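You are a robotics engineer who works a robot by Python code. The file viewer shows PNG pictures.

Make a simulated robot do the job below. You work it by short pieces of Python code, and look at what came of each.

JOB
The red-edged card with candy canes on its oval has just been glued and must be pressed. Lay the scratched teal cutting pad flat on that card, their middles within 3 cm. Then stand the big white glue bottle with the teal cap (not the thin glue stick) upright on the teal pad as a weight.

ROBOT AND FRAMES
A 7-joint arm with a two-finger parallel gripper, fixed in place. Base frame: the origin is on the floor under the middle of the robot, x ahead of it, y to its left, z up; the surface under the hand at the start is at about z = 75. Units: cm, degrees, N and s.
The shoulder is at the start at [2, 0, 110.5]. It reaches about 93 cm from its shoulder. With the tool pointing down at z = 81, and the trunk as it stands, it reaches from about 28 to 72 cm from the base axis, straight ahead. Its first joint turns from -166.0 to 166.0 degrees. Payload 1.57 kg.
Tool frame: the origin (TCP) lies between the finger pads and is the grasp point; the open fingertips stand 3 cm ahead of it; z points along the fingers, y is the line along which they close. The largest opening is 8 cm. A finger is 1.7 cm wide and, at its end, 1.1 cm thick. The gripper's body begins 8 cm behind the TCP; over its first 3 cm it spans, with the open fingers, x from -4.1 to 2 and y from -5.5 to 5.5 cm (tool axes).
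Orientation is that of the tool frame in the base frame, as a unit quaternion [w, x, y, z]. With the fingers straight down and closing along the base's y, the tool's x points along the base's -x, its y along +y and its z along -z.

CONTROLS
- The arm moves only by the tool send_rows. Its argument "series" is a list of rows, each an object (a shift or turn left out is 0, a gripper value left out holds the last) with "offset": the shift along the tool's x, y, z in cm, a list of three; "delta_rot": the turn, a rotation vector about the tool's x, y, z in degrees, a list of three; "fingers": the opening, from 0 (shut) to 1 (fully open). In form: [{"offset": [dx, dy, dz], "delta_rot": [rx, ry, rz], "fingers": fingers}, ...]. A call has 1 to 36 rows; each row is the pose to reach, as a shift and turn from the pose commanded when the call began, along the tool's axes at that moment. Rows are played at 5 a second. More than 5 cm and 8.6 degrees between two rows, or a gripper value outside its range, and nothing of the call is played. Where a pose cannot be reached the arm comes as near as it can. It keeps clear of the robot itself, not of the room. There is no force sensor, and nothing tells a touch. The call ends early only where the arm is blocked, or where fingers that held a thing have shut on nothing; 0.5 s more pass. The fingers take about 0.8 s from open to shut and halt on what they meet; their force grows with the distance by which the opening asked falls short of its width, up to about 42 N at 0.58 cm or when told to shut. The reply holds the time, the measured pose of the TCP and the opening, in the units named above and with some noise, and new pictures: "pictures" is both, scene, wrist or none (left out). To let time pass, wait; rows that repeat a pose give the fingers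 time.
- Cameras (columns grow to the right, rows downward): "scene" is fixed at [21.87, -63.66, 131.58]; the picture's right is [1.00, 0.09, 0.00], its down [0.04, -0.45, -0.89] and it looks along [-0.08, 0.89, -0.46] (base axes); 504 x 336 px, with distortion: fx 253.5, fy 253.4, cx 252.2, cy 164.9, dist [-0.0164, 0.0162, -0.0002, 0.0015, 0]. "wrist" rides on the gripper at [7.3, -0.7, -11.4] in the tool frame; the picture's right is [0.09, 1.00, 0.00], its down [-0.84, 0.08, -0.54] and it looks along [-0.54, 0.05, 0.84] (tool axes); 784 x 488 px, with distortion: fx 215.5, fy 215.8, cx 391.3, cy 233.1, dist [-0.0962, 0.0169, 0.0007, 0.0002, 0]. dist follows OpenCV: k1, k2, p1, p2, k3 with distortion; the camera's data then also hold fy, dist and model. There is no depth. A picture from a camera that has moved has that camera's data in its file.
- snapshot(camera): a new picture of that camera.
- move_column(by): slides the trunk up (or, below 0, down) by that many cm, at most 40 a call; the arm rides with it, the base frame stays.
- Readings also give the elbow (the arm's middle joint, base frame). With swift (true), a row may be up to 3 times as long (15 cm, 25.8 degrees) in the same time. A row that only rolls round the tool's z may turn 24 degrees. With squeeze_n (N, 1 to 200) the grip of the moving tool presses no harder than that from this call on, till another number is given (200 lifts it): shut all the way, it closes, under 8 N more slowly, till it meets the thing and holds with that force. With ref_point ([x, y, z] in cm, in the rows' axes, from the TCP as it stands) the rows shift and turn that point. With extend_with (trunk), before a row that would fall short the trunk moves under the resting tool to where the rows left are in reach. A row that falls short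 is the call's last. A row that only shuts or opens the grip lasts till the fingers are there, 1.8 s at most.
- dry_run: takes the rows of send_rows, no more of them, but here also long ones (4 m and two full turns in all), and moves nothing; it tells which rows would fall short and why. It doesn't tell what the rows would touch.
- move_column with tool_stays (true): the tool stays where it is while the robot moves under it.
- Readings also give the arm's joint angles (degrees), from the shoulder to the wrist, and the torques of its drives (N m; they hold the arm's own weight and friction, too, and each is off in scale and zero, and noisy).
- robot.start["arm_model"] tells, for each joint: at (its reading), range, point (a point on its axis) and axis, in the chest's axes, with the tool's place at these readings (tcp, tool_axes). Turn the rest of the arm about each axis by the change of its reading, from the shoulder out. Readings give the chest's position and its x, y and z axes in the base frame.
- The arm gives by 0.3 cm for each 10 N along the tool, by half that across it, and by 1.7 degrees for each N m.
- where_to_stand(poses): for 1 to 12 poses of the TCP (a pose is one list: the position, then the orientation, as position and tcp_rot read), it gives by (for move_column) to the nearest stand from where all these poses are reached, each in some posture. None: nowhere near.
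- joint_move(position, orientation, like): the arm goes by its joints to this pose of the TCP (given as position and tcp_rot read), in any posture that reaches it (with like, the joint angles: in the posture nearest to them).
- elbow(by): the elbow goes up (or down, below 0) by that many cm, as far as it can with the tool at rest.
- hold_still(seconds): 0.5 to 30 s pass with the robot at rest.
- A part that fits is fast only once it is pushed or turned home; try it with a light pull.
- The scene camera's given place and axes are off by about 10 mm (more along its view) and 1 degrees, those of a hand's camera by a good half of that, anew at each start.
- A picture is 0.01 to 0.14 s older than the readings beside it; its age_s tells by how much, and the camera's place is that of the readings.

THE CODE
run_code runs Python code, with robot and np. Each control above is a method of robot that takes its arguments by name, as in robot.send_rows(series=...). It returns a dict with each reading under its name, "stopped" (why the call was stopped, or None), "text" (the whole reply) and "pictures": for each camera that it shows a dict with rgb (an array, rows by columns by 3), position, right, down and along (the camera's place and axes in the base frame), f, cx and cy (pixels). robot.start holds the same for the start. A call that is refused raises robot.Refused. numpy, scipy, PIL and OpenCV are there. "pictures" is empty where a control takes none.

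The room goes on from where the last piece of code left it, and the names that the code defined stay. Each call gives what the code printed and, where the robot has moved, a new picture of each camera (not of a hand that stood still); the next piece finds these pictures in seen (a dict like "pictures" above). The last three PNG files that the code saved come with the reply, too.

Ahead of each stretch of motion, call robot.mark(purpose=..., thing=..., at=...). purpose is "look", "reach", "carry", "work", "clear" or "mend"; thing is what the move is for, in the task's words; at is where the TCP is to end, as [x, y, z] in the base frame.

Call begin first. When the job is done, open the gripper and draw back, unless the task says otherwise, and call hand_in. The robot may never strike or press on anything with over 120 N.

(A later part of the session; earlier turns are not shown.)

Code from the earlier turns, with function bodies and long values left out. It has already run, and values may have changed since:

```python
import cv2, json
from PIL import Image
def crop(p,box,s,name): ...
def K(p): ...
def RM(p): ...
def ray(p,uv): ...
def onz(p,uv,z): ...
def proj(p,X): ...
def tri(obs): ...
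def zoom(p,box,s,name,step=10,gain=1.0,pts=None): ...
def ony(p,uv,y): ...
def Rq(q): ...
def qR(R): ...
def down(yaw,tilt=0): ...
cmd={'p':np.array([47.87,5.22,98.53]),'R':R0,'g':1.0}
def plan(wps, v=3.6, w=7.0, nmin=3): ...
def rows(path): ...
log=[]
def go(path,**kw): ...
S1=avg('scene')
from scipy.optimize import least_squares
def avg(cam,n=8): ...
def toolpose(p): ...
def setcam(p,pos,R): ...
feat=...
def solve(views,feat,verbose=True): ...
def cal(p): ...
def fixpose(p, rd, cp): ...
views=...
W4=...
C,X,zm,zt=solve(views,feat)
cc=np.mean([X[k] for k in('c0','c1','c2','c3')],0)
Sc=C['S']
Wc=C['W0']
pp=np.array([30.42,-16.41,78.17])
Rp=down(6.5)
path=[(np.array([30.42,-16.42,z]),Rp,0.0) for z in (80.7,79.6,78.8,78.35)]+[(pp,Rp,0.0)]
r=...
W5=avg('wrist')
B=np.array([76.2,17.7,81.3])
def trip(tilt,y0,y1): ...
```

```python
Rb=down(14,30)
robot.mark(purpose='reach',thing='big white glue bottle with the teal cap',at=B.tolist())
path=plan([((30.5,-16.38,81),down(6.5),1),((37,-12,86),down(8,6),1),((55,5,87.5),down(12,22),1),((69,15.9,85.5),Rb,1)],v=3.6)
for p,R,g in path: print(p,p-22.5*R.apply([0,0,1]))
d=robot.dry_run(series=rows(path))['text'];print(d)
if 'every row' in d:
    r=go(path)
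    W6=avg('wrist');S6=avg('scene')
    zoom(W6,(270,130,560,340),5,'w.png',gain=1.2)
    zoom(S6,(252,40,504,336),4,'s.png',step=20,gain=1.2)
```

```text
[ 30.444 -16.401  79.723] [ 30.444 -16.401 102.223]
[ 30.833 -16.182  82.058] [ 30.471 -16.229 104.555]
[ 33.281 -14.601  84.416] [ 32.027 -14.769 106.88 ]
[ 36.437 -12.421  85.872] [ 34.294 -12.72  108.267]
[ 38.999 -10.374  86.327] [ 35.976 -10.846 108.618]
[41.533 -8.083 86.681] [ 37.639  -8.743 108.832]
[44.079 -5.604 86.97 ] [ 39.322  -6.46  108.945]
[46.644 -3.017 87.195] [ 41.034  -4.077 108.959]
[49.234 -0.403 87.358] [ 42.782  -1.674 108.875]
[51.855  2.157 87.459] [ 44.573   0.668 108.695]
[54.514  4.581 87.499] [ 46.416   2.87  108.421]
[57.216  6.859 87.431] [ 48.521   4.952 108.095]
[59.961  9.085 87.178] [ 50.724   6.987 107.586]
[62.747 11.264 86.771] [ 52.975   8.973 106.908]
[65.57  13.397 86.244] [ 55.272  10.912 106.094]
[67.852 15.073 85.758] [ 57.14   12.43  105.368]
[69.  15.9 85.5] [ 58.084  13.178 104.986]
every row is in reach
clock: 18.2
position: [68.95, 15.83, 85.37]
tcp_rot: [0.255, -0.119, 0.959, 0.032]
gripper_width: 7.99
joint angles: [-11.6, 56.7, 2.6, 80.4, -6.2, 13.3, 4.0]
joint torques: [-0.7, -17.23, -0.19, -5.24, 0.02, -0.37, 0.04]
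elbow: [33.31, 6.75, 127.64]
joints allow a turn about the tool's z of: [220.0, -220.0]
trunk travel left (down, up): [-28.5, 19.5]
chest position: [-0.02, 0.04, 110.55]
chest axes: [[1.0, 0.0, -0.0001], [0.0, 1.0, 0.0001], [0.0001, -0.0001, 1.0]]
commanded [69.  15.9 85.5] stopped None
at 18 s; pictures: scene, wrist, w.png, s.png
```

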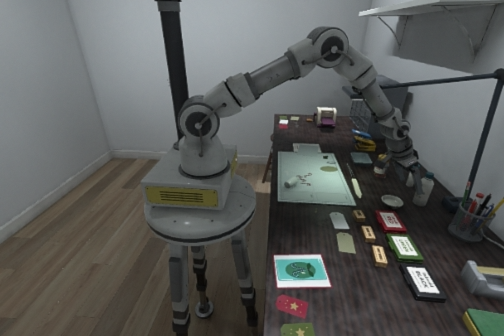

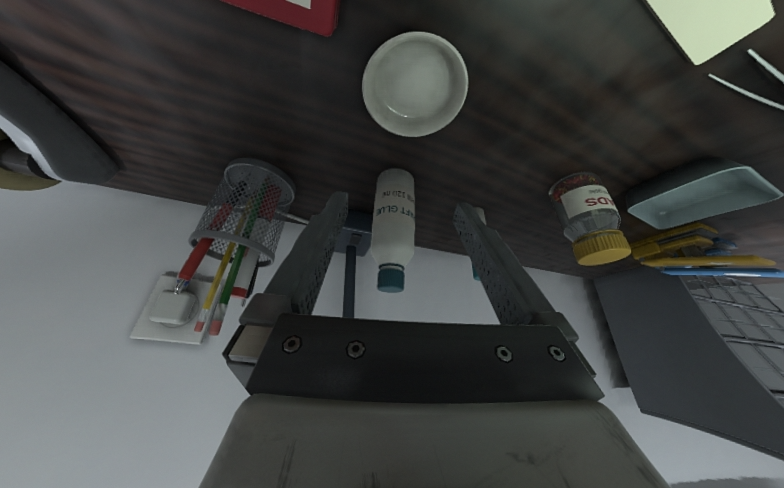

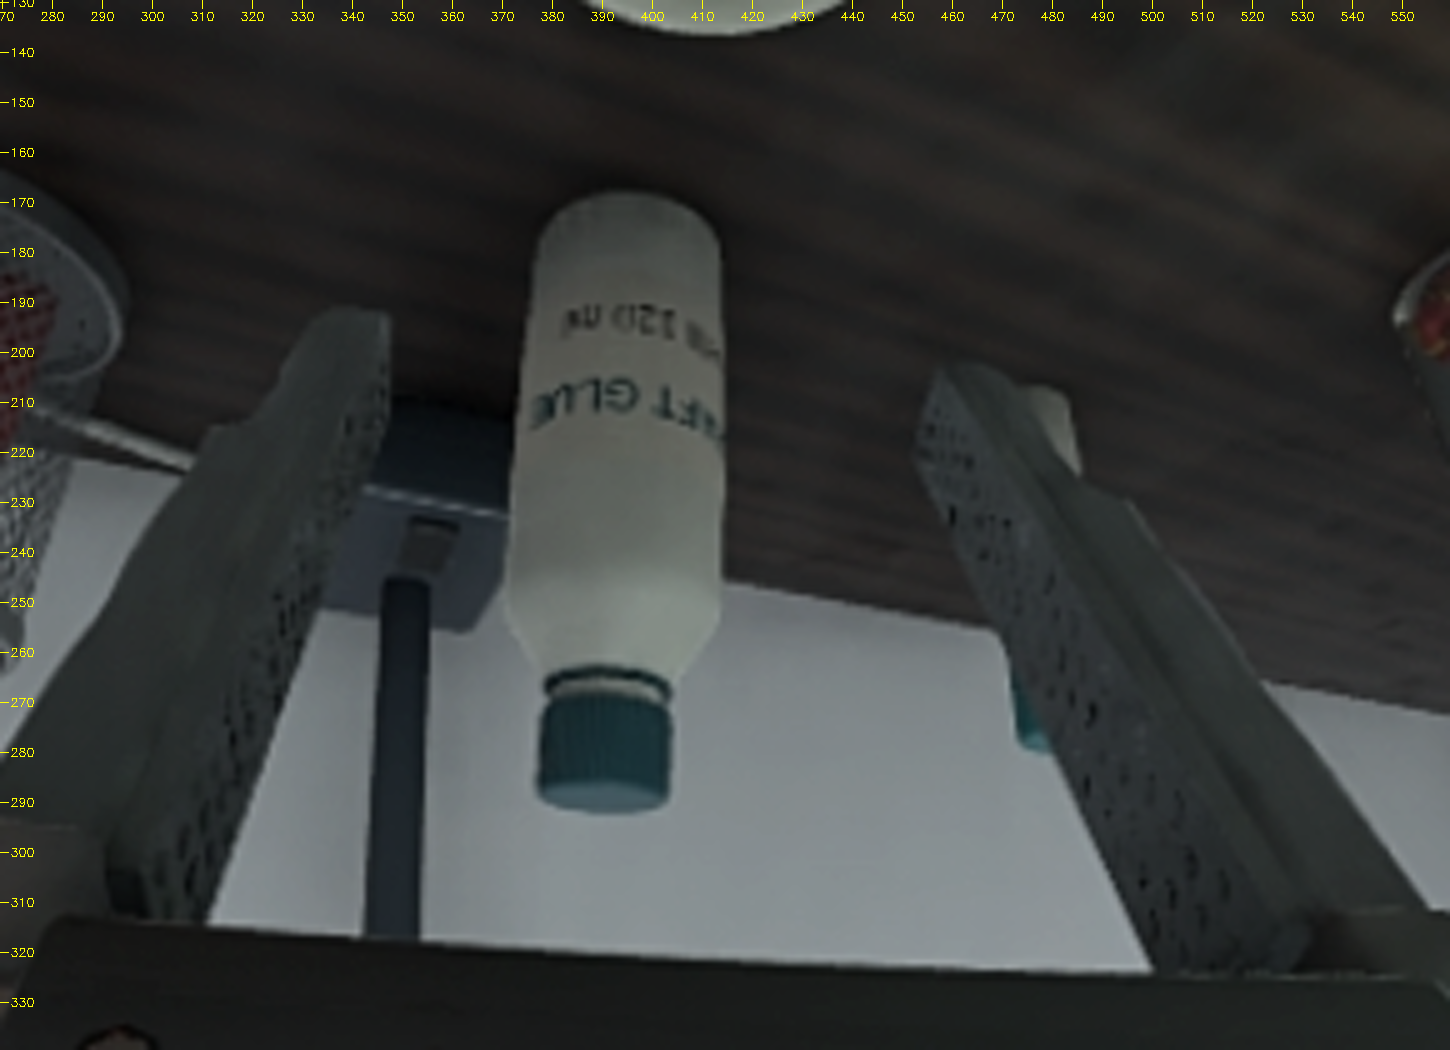

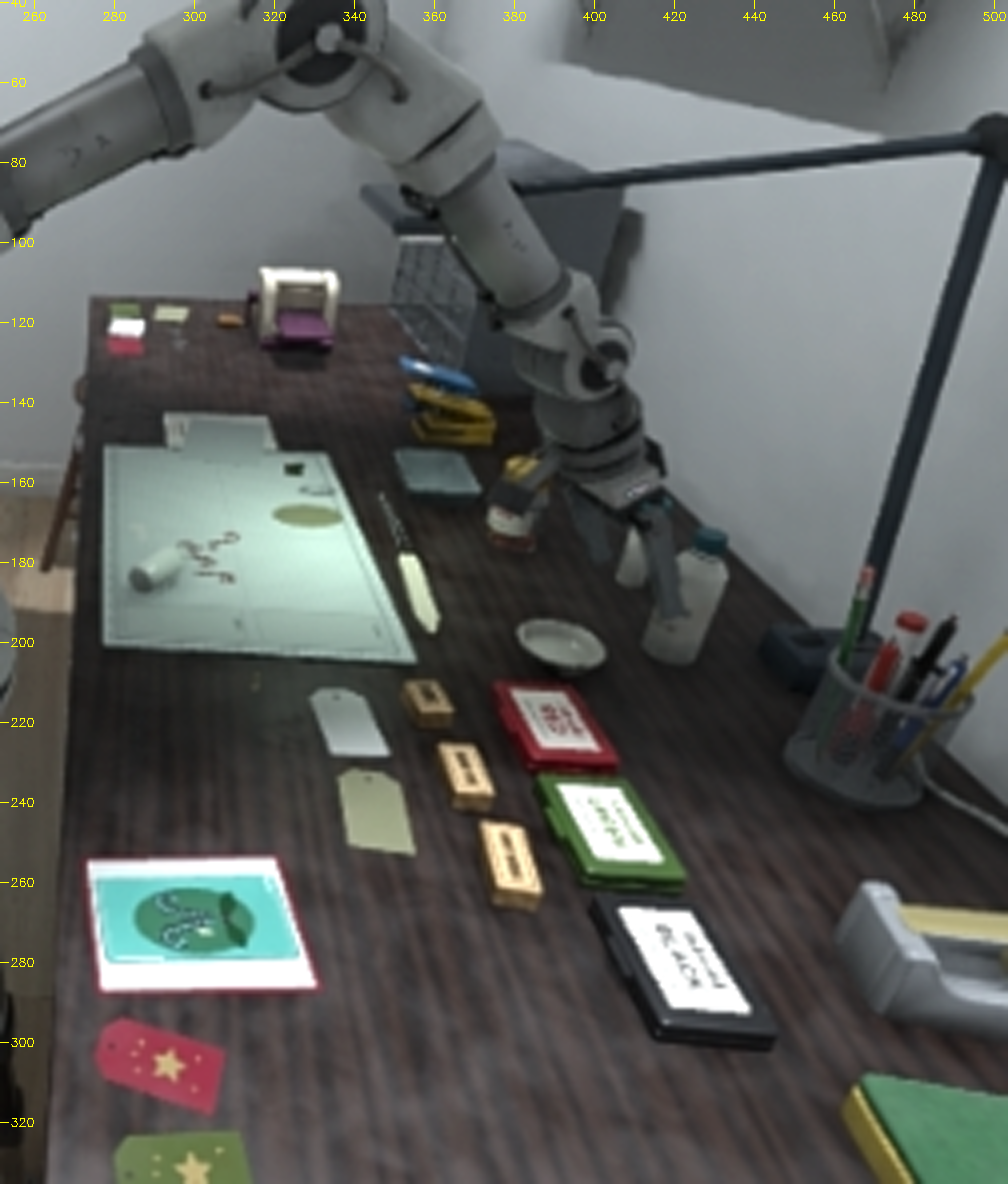

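```python
c6=cal(fixpose(W6,log[-1][1]['position'],cmd['p']))
print((toolpose(W6)[1]*cmd['R'].inv()).as_rotvec(degrees=True))
print('cap top',tri([(c6,(390.2,289)),(C['S'],(429.5,173.7))]))
print('bowl',tri([(c6,(415,84)),(C['S'],(391.7,200.4)),(C['W0'],(437.4,249.4))]))
edges=[(c6,(376.3,182)),(c6,(413.6,184)),(c6,(370.7,246)),(c6,(414.2,246)),(C['W0'],(427,286)),(C['W0'],(447,285)),(C['W0'],(432,313)),(C['W0'],(454.5,312)),(C['S'],(412.2,199.5)),(C['S'],(425.5,203.5)),(C['S'],(418,183)),(C['S'],(433.2,185))]
def f(x):
    out=[]
    for c,uv in edges:
        d=ray(c,uv)[:2];d/=np.linalg.norm(d);v=x[:2]-c['position'][:2]
        out.append((abs(d[0]*v[1]-d[1]*v[0])-x[2])/np.linalg.norm(v)*220)
    out.append((np.linalg.norm(onz(c6,(395,167.6),74.8)[:2]-x[:2])-x[2]+.1)*5)
    return out
s=least_squares(f,[76,17.7,2.2]);print(s.x,s.fun)
for z in (75,77,79,80,81,82,83,84,85,86,87): print(z,proj(c6,[s.x[0],s.x[1],z]))
print('lamp base front',onz(c6,(355,209),74.8))
```

```text
[68.768 15.851 85.375] [68.95, 15.83, 85.37] [69.  15.9 85.5]
[-0.078  0.251  0.223]
cap top (array([75.536, 17.214, 87.342]), [array([-1. , -2.9]), array([ 0.1, -0.7])])
bowl (array([64.885, 14.881, 76.795]), [array([-0.5,  1.1]), array([ 0. , -0.1]), array([-0. , -0.5])])
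[76.218 17.511  2.127] [ 0.501 -0.487 -0.805  0.045  0.811  0.37   0.591  0.31   0.706 -0.792
  0.933 -0.7   -0.772]
75 [[395.436 180.656]]
77 [[394.735 194.443]]
79 [[393.971 209.459]]
80 [[393.563 217.467]]
81 [[393.137 225.83 ]]
82 [[392.692 234.563]]
83 [[392.226 243.683]]
84 [[391.74  253.207]]
85 [[391.232 263.15 ]]
86 [[390.701 273.528]]
87 [[390.147 284.354]]
lamp base front [84.187 14.213 74.8  ]
at 18 s; pictures: none, as the robot has not moved
```

```python
B=np.array([76.2,17.55,81.2])
robot.mark(purpose='reach',thing='big white glue bottle with the teal cap',at=B.tolist())
path=plan([(B,Rb,0.9)],v=2.2)
path+=[(B,Rb,0.9),(B,Rb,0.0)]
r=go(path,squeeze_n=16)
W7=avg('wrist');S7=avg('scene')
zoom(W7,(270,130,560,400),4.5,'w.png',gain=1.3)
zoom(S7,(360,120,504,250),8,'s.png',step=20,gain=1.4)
```

```text
clock: 21.9
position: [76.03, 17.61, 81.22]
tcp_rot: [0.256, -0.118, 0.959, 0.032]
gripper_width: 4.02
joint angles: [-11.6, 72.9, 3.8, 53.0, -6.1, 24.3, 2.6]
joint torques: [0.06, -18.68, -0.02, -5.89, -0.07, -0.36, 0.0]
elbow: [36.62, 7.27, 117.88]
joints allow a turn about the tool's z of: [200.0, -200.0]
trunk travel left (down, up): [-28.5, 19.5]
chest position: [-0.03, 0.05, 110.55]
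chest axes: [[1.0, 0.0, 0.0], [0.0, 1.0, 0.0], [0.0, 0.0, 1.0]]
commanded [76.2  17.55 81.2 ] stopped None
at 22 s; pictures: scene, wrist, w.png, s.png
```

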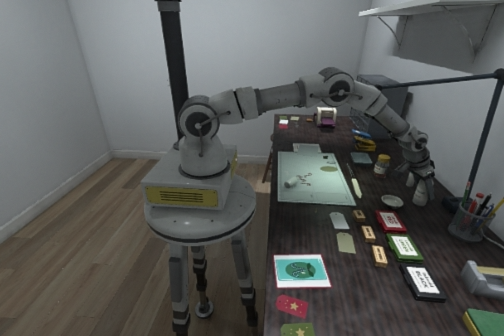

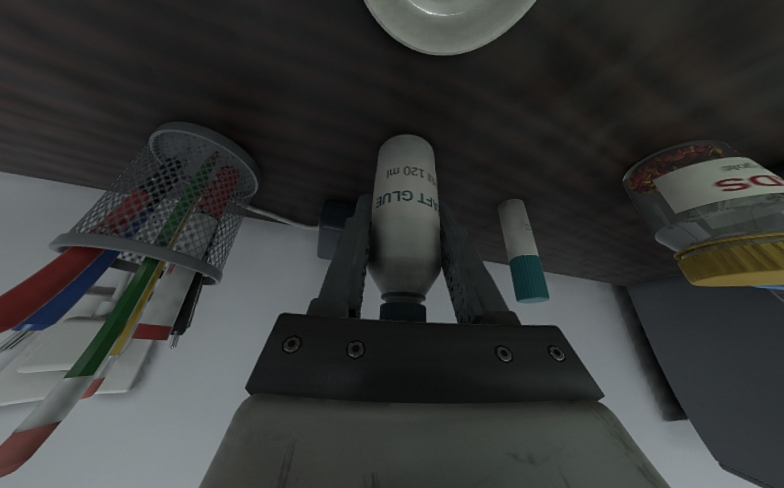

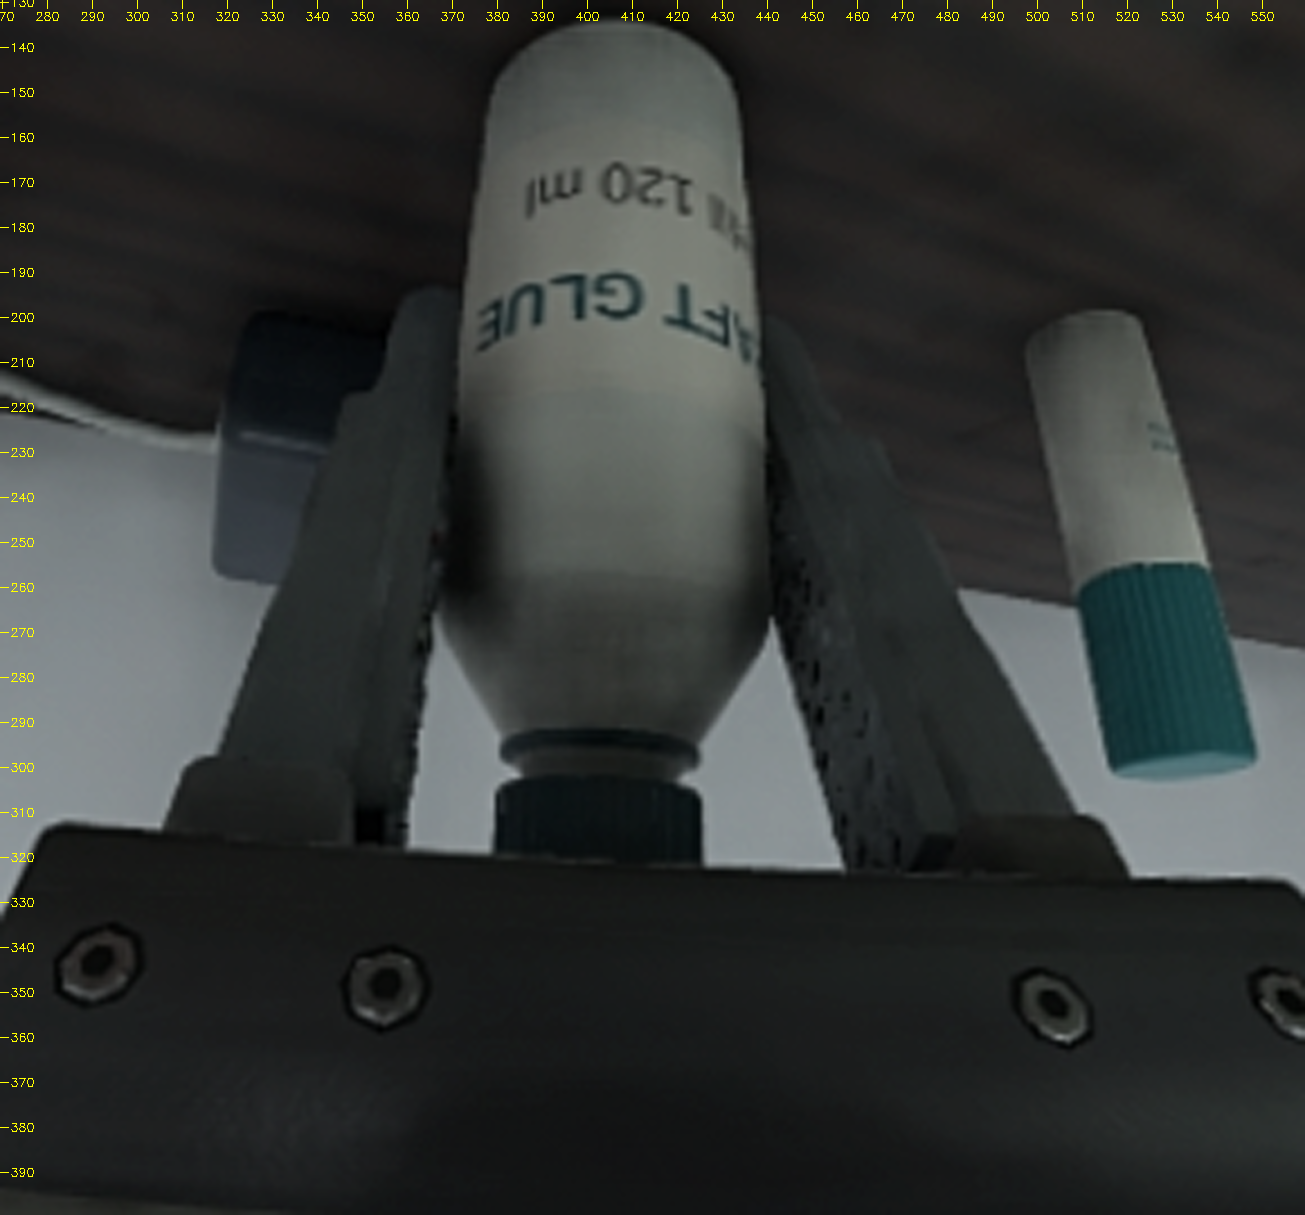

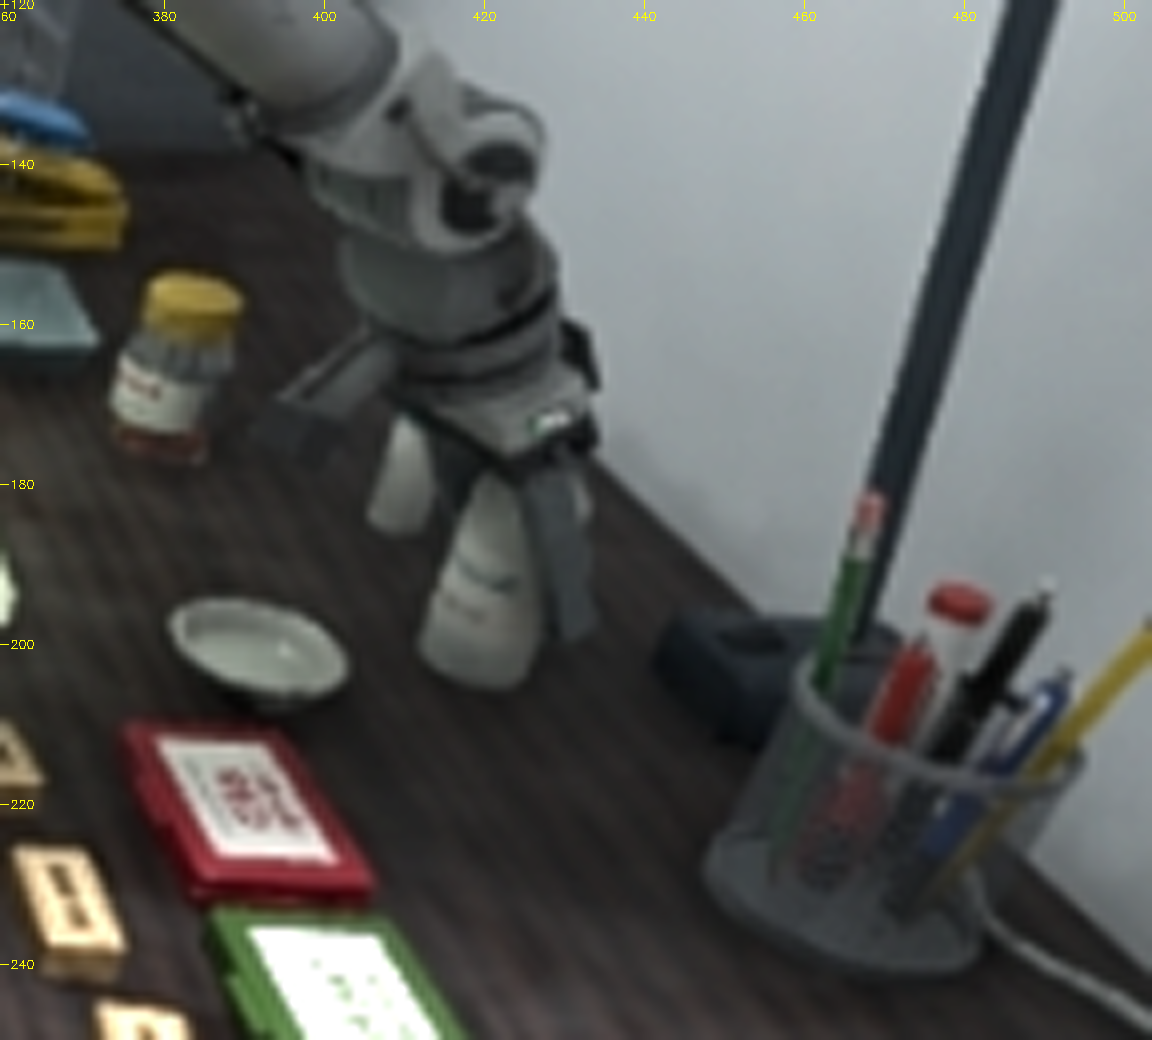

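```python
Re=down(45,30);E=np.array([30.42,-16.42,81.7])
robot.mark(purpose='carry',thing='big white glue bottle with the teal cap',at=E.tolist())
path=plan([(B+[-.3,-.1,3],Rb,0),((70,14,87),down(17,30),0),((55,3,87.5),down(29,30),0),((40,-9,86.5),down(41,30),0),(E+[0,0,2.3],Re,0)],v=3.0)
for p,R,g in path: print(p,p-22.5*R.apply([0,0,1]))
d=robot.dry_run(series=rows(path+[(E,Re,0.)]))['text'];print(d)
if 'every row' in d:
    r=go(path)
    W8=avg('wrist');S8=avg('scene')
    zoom(W8,(270,60,560,340),4.5,'w.png',gain=1.1)
    zoom(S8,(220,170,380,336),6,'s.png',gain=1.0)
```

```text
[76.142 17.531 82.576] [ 65.226  14.81  102.062]
[75.762 17.389 84.518] [ 64.857  14.625 104.003]
[73.707 16.243 86.016] [ 62.862  13.25  105.502]
[70.777 14.488 86.903] [ 59.998  11.268 106.389]
[68.329 12.903 87.111] [ 57.651   9.363 106.597]
[65.928 11.24  87.244] [ 55.374   7.345 106.73 ]
[63.519  9.492 87.347] [ 53.101   5.246 106.833]
[61.111  7.688 87.423] [ 50.841   3.096 106.908]
[58.713  5.855 87.472] [ 48.602   0.922 106.958]
[56.331  4.021 87.496] [ 46.39   -1.247 106.982]
[53.972  2.208 87.494] [ 44.211  -3.385 106.98 ]
[51.634  0.37  87.438] [ 42.059  -5.536 106.923]
[49.311 -1.493 87.328] [ 39.932  -7.705 106.814]
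[46.999 -3.367 87.173] [ 37.825  -9.88  106.659]
[44.693 -5.241 86.98 ] [ 35.735 -12.046 106.466]
[42.389 -7.101 86.756] [ 33.656 -14.193 106.242]
[40.084 -8.934 86.509] [ 31.584 -16.305 105.995]
[ 37.777 -10.741  86.147] [ 29.407 -18.258 105.632]
[ 35.474 -12.531  85.595] [ 27.232 -20.187 105.08 ]
[ 33.175 -14.307  84.911] [ 25.062 -22.1   104.397]
[ 31.338 -15.717  84.309] [ 23.33  -23.619 103.795]
[ 30.42 -16.42  84.  ] [ 22.465 -24.375 103.486]
every row is in reach
clock: 26.8
position: [30.38, -16.39, 83.97]
tcp_rot: [0.24, -0.368, 0.893, 0.098]
gripper_width: 4.02
joint angles: [95.9, 54.4, 50.7, 136.2, -44.6, 13.8, -58.3]
joint torques: [-0.46, -10.61, 3.81, -1.29, 0.11, -0.13, 0.06]
elbow: [1.55, -30.68, 129.78]
joints allow a turn about the tool's z of: [340.0, -140.0]
trunk travel left (down, up): [-28.5, 19.5]
chest position: [-0.02, 0.04, 110.55]
chest axes: [[1.0, 0.0, -0.0002], [0.0, 1.0, 0.0001], [0.0002, -0.0001, 1.0]]
commanded [ 30.42 -16.42  84.  ] stopped None
at 27 s; pictures: scene, wrist, w.png, s.png
```

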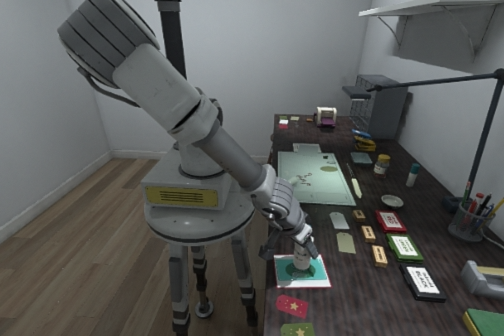

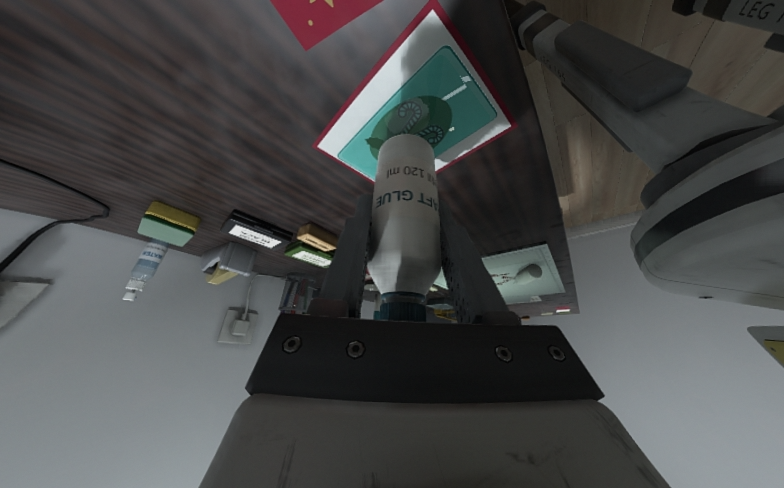

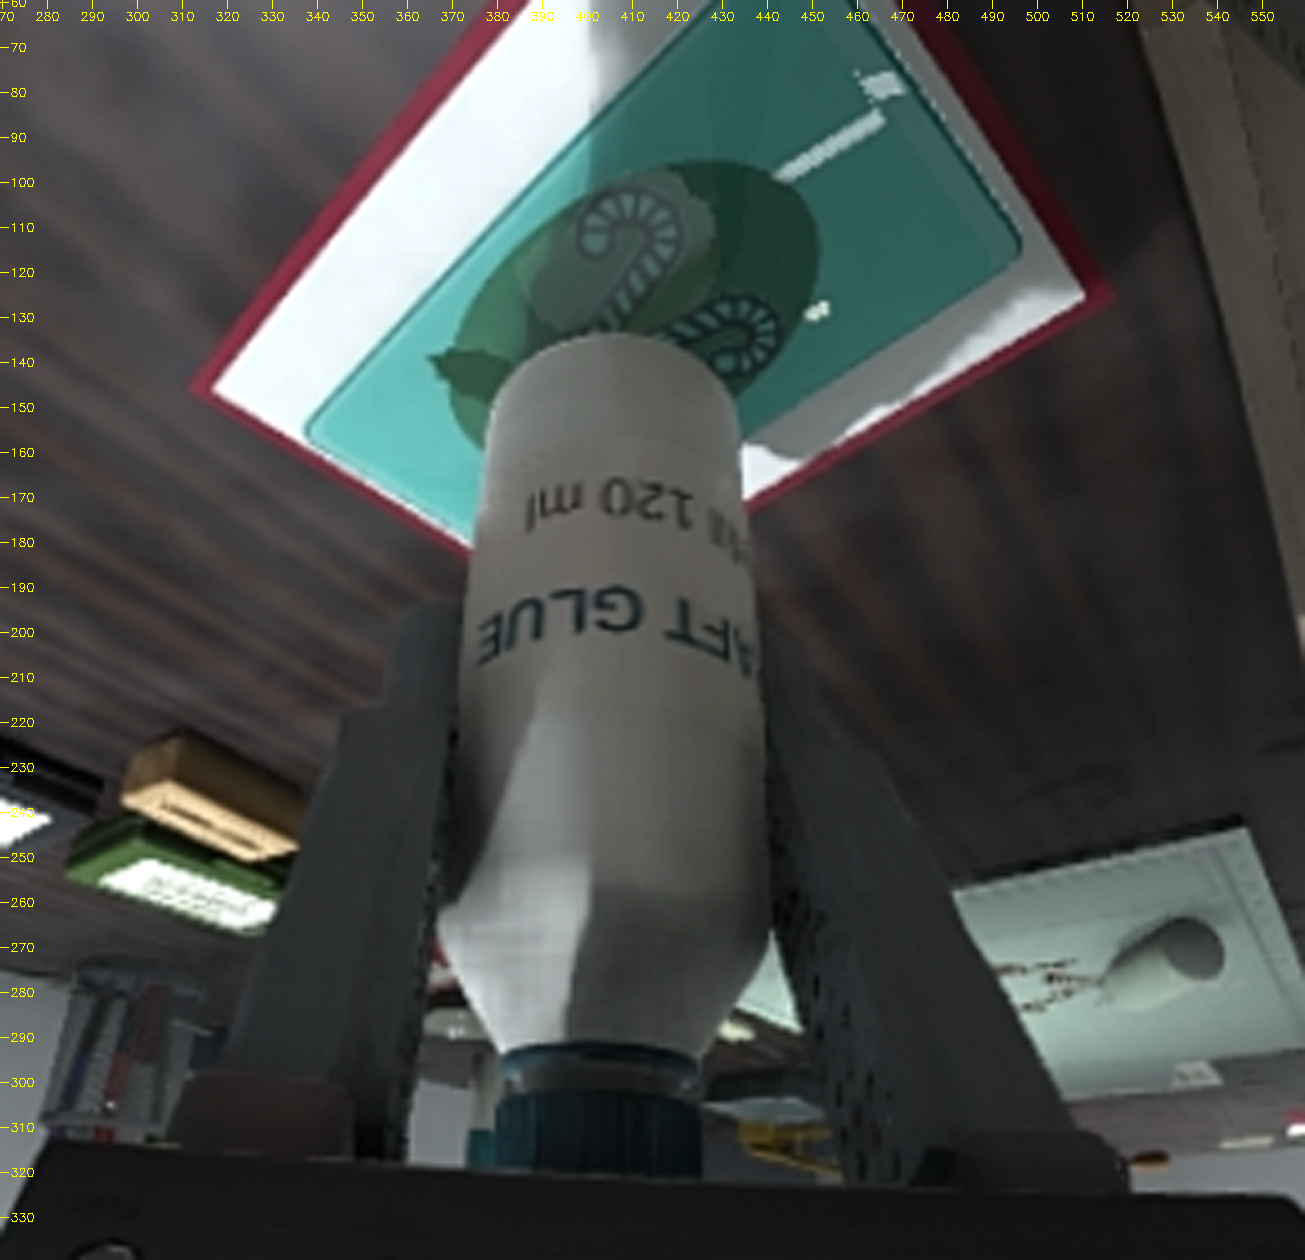

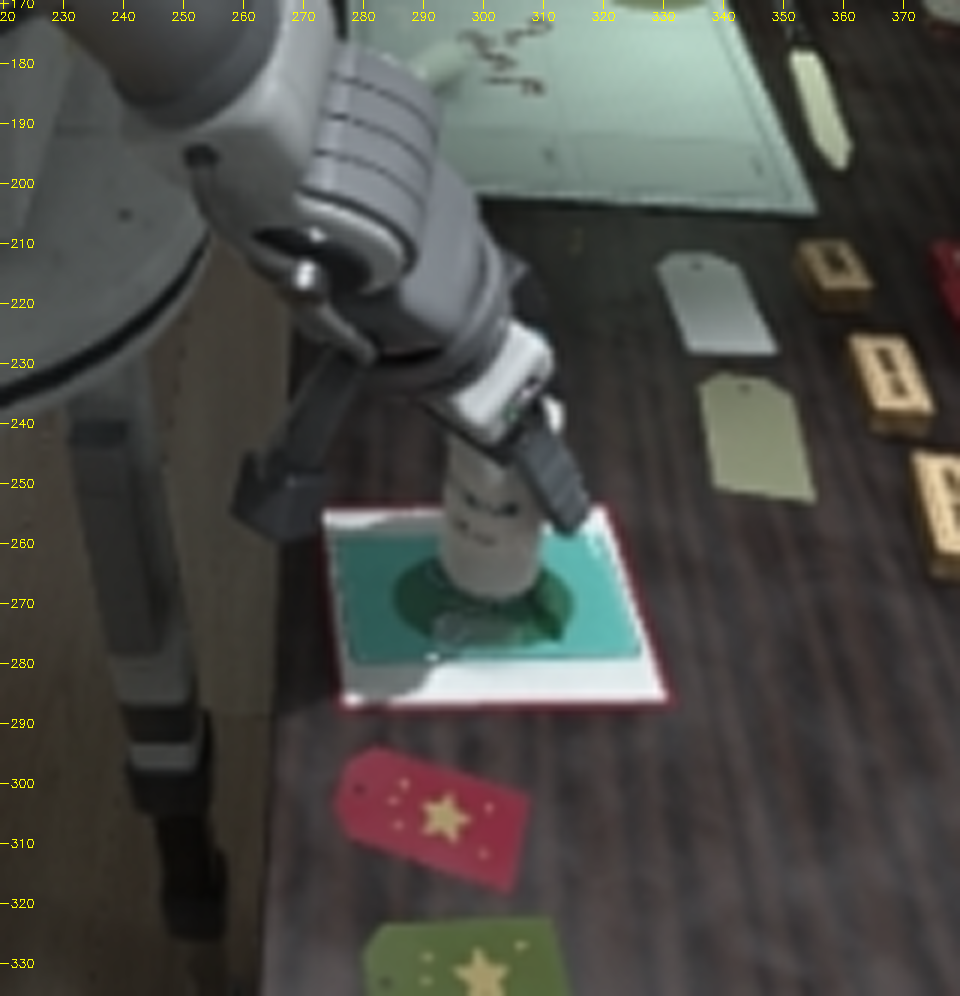

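```python
E=np.array([30.42,-16.42,81.6])
robot.mark(purpose='carry',thing='big white glue bottle with the teal cap',at=E.tolist())
r=go([(E+[0,0,z],Re,0.0) for z in (1.7,0.95,0.45,0.15,0)])
W9=avg('wrist')
zoom(W9,(290,30,560,330),4.5,'w.png',gain=1.1)
zt_=Re.apply([0,0,1])
cmd['g']=1.0
back=plan([(E-5*zt_,Re,1),(E-10*zt_+[0,0,2],Re,1),(E-12*zt_+[0,0,7],Re,1)],v=3.0)
cmd['g']=0.0
print(robot.dry_run(series=rows(back))['text']); print(back[-1][0])
```

```text
clock: 27.9
position: [30.58, -16.4, 81.68]
tcp_rot: [0.24, -0.371, 0.892, 0.099]
gripper_width: 4.02
joint angles: [92.4, 56.5, 46.1, 134.9, -46.6, 11.0, -58.3]
joint torques: [-0.59, -10.62, 2.92, -0.6, -0.06, -0.05, 0.07]
elbow: [3.27, -31.23, 128.28]
joints allow a turn about the tool's z of: [340.0, -140.0]
trunk travel left (down, up): [-28.5, 19.5]
chest position: [-0.04, 0.06, 110.56]
chest axes: [[1.0, 0.0, 0.0001], [0.0, 1.0, -0.0001], [-0.0001, 0.0001, 1.0]]
commanded [ 30.42 -16.42  81.6 ] stopped None
every row is in reach
[ 26.177 -20.663  98.992]
at 28 s; pictures: scene, wrist, w.png
```

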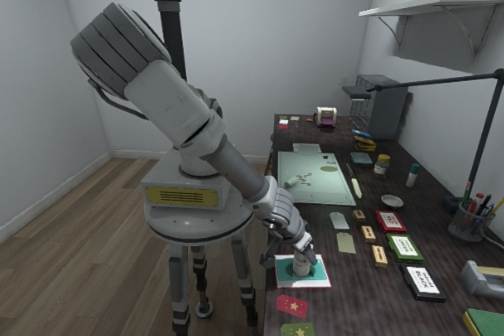

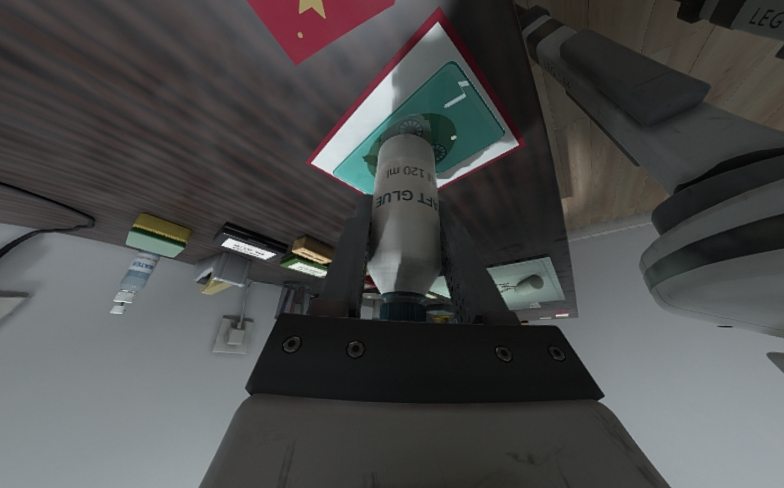

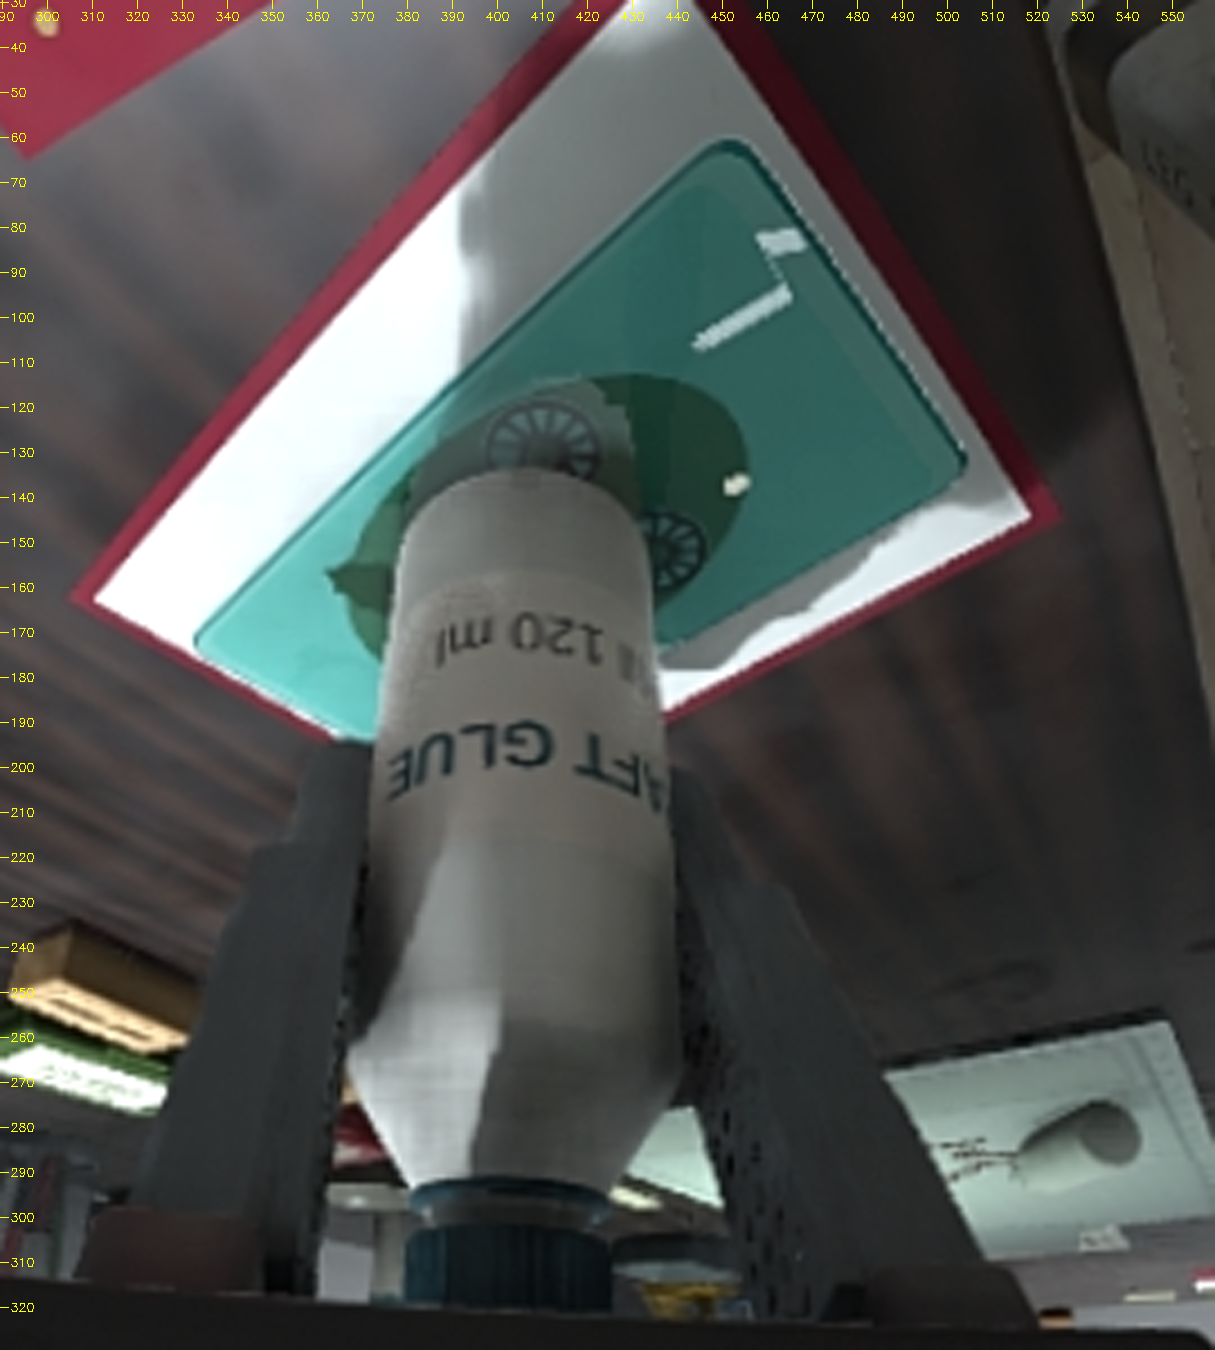

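```python
robot.mark(purpose='clear',thing='big white glue bottle with the teal cap',at=back[-1][0].tolist())
r=go([(E,Re,1.0)]+back)
WA=avg('wrist');SA=avg('scene')
zoom(WA,(300,0,520,190),6,'w.png',gain=1.1)
im=np.concatenate([S1['rgb'][:,252:],SA['rgb'][:,252:]],1)
Image.fromarray(cv2.resize(im,None,fx=3.2,fy=3.2,interpolation=cv2.INTER_CUBIC)).save('s.png')
zoom(SA,(255,215,350,300),12,'s2.png')
```

```text
clock: 30.6
position: [26.43, -20.53, 98.99]
tcp_rot: [0.239, -0.371, 0.892, 0.099]
gripper_width: 7.98
joint angles: [127.0, 48.1, 84.8, 133.9, -26.5, 43.3, -70.1]
joint torques: [-0.53, -7.54, 4.24, -3.61, 0.31, 0.02, -0.05]
elbow: [-11.37, -23.86, 134.41]
joints allow a turn about the tool's z of: [300.0, -140.0]
trunk travel left (down, up): [-28.5, 19.5]
chest position: [-0.03, 0.05, 110.55]
chest axes: [[1.0, 0.0, 0.0], [0.0, 1.0, 0.0], [0.0, 0.0, 1.0]]
commanded [ 26.177 -20.663  98.992] stopped None
at 31 s; pictures: scene, wrist, w.png, s.png, s2.png
```

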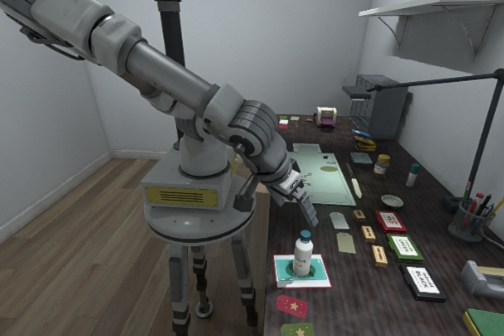

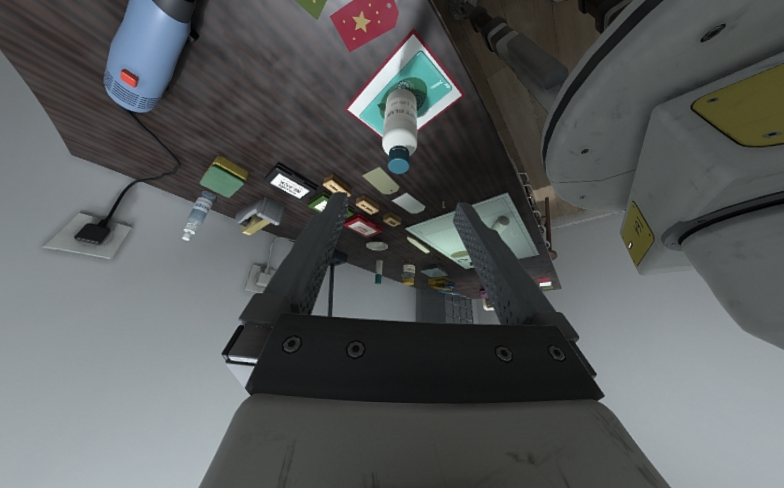

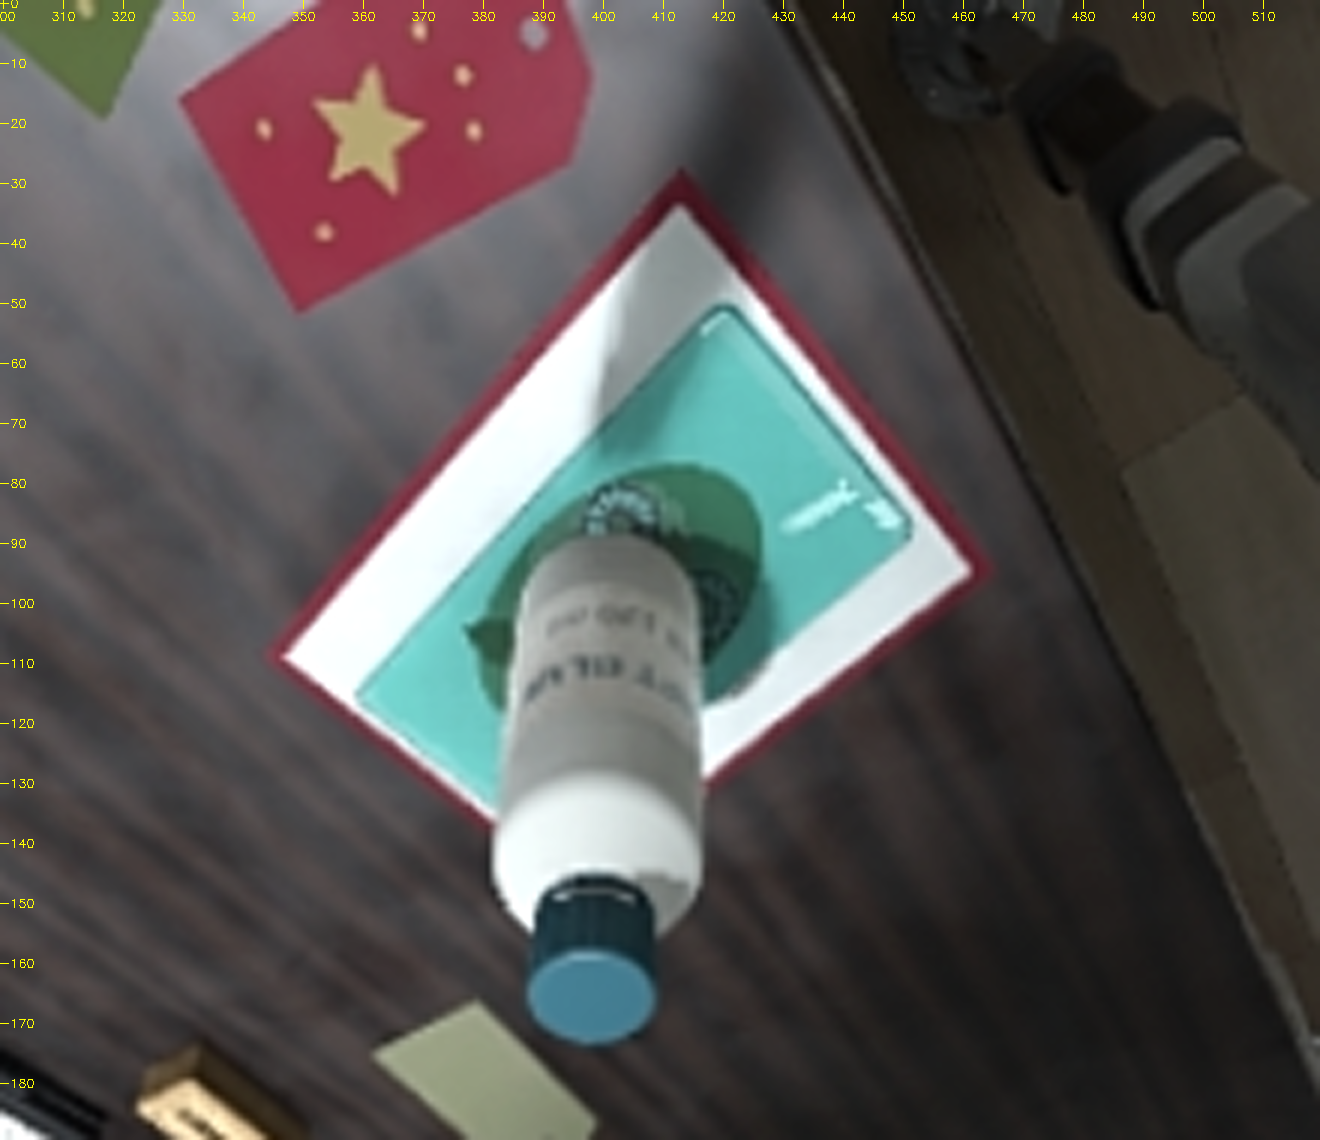

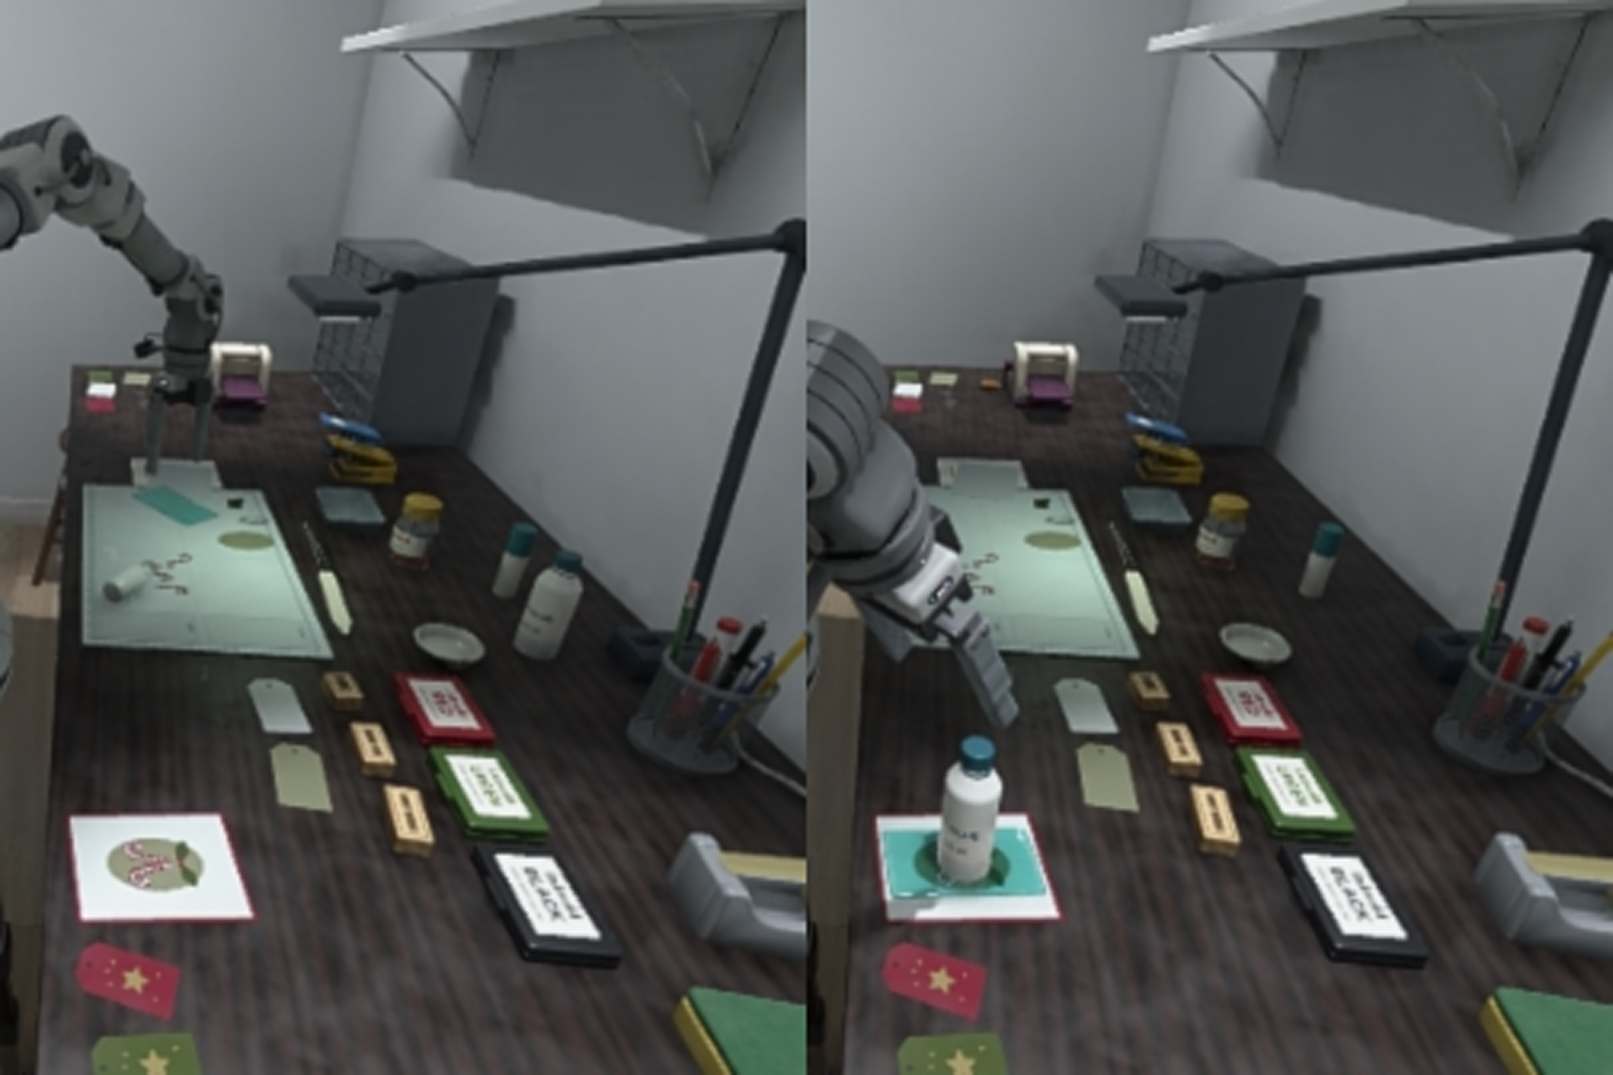

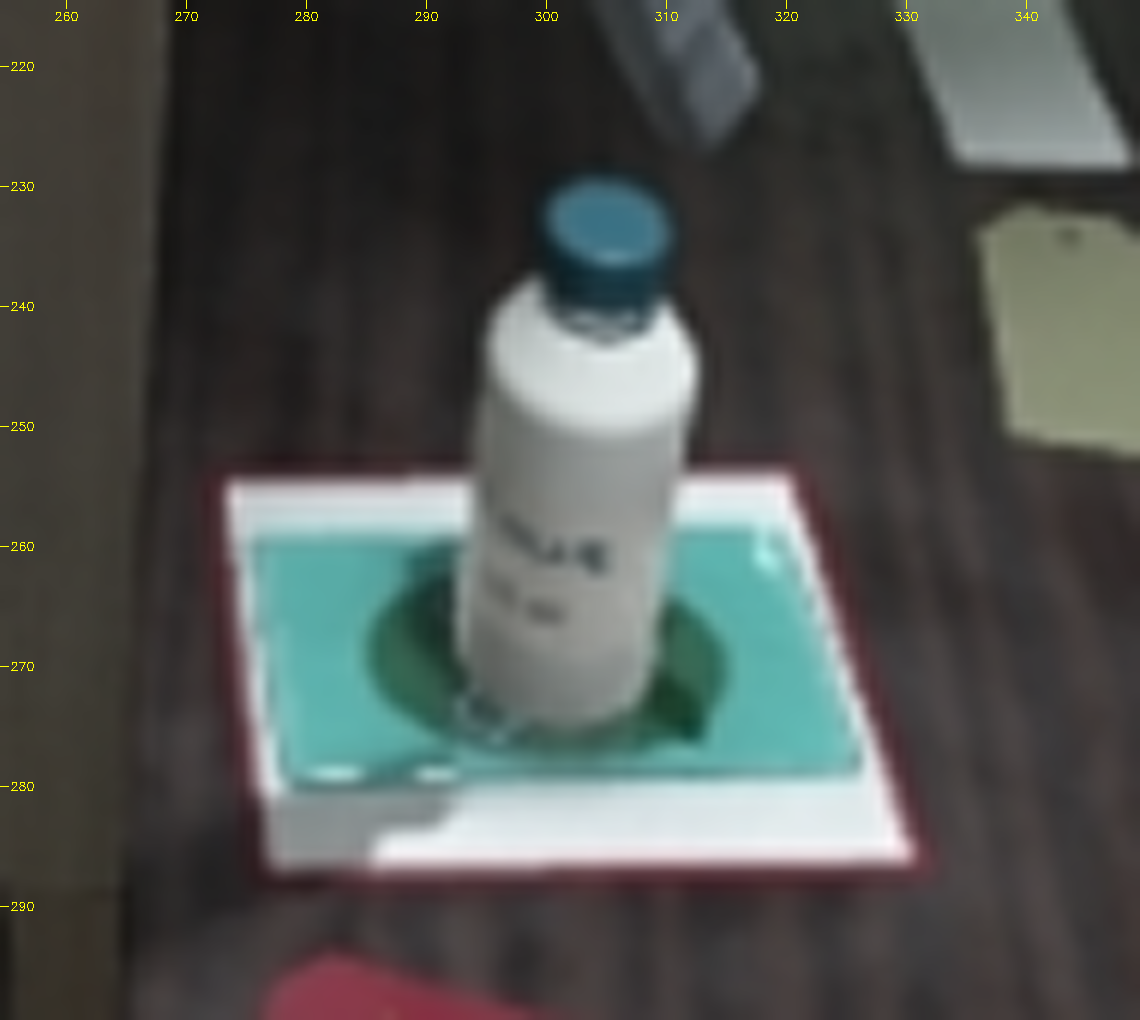

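```python
cA=cal(WA)
card=(onz(cA,(346,109),zt)+onz(cA,(462,94.5),zt))/2
pad=(onz(cA,(357.8,115.5),zt+.35)+onz(cA,(452.5,88.3),zt+.35))/2
print(card,pad,np.linalg.norm((card-pad)[:2]))
print('cap',tri([(cA,(398,165.6)),(C['S'],(305,233))]),'foot',onz(C['S'],(300.3,269.3),zt+.35))
```

```text
[ 30.608 -16.384  74.807] [ 30.511 -16.378  75.157] 0.09732320306779606
cap (array([ 30.318, -16.867,  88.082]), [array([-0., -1.]), array([ 0.2, -0.4])]) foot [ 30.409 -16.648  75.157]
at 31 s; pictures: none, as the robot has not moved
```

Request:
hand_in()

```text
Handed in.
```

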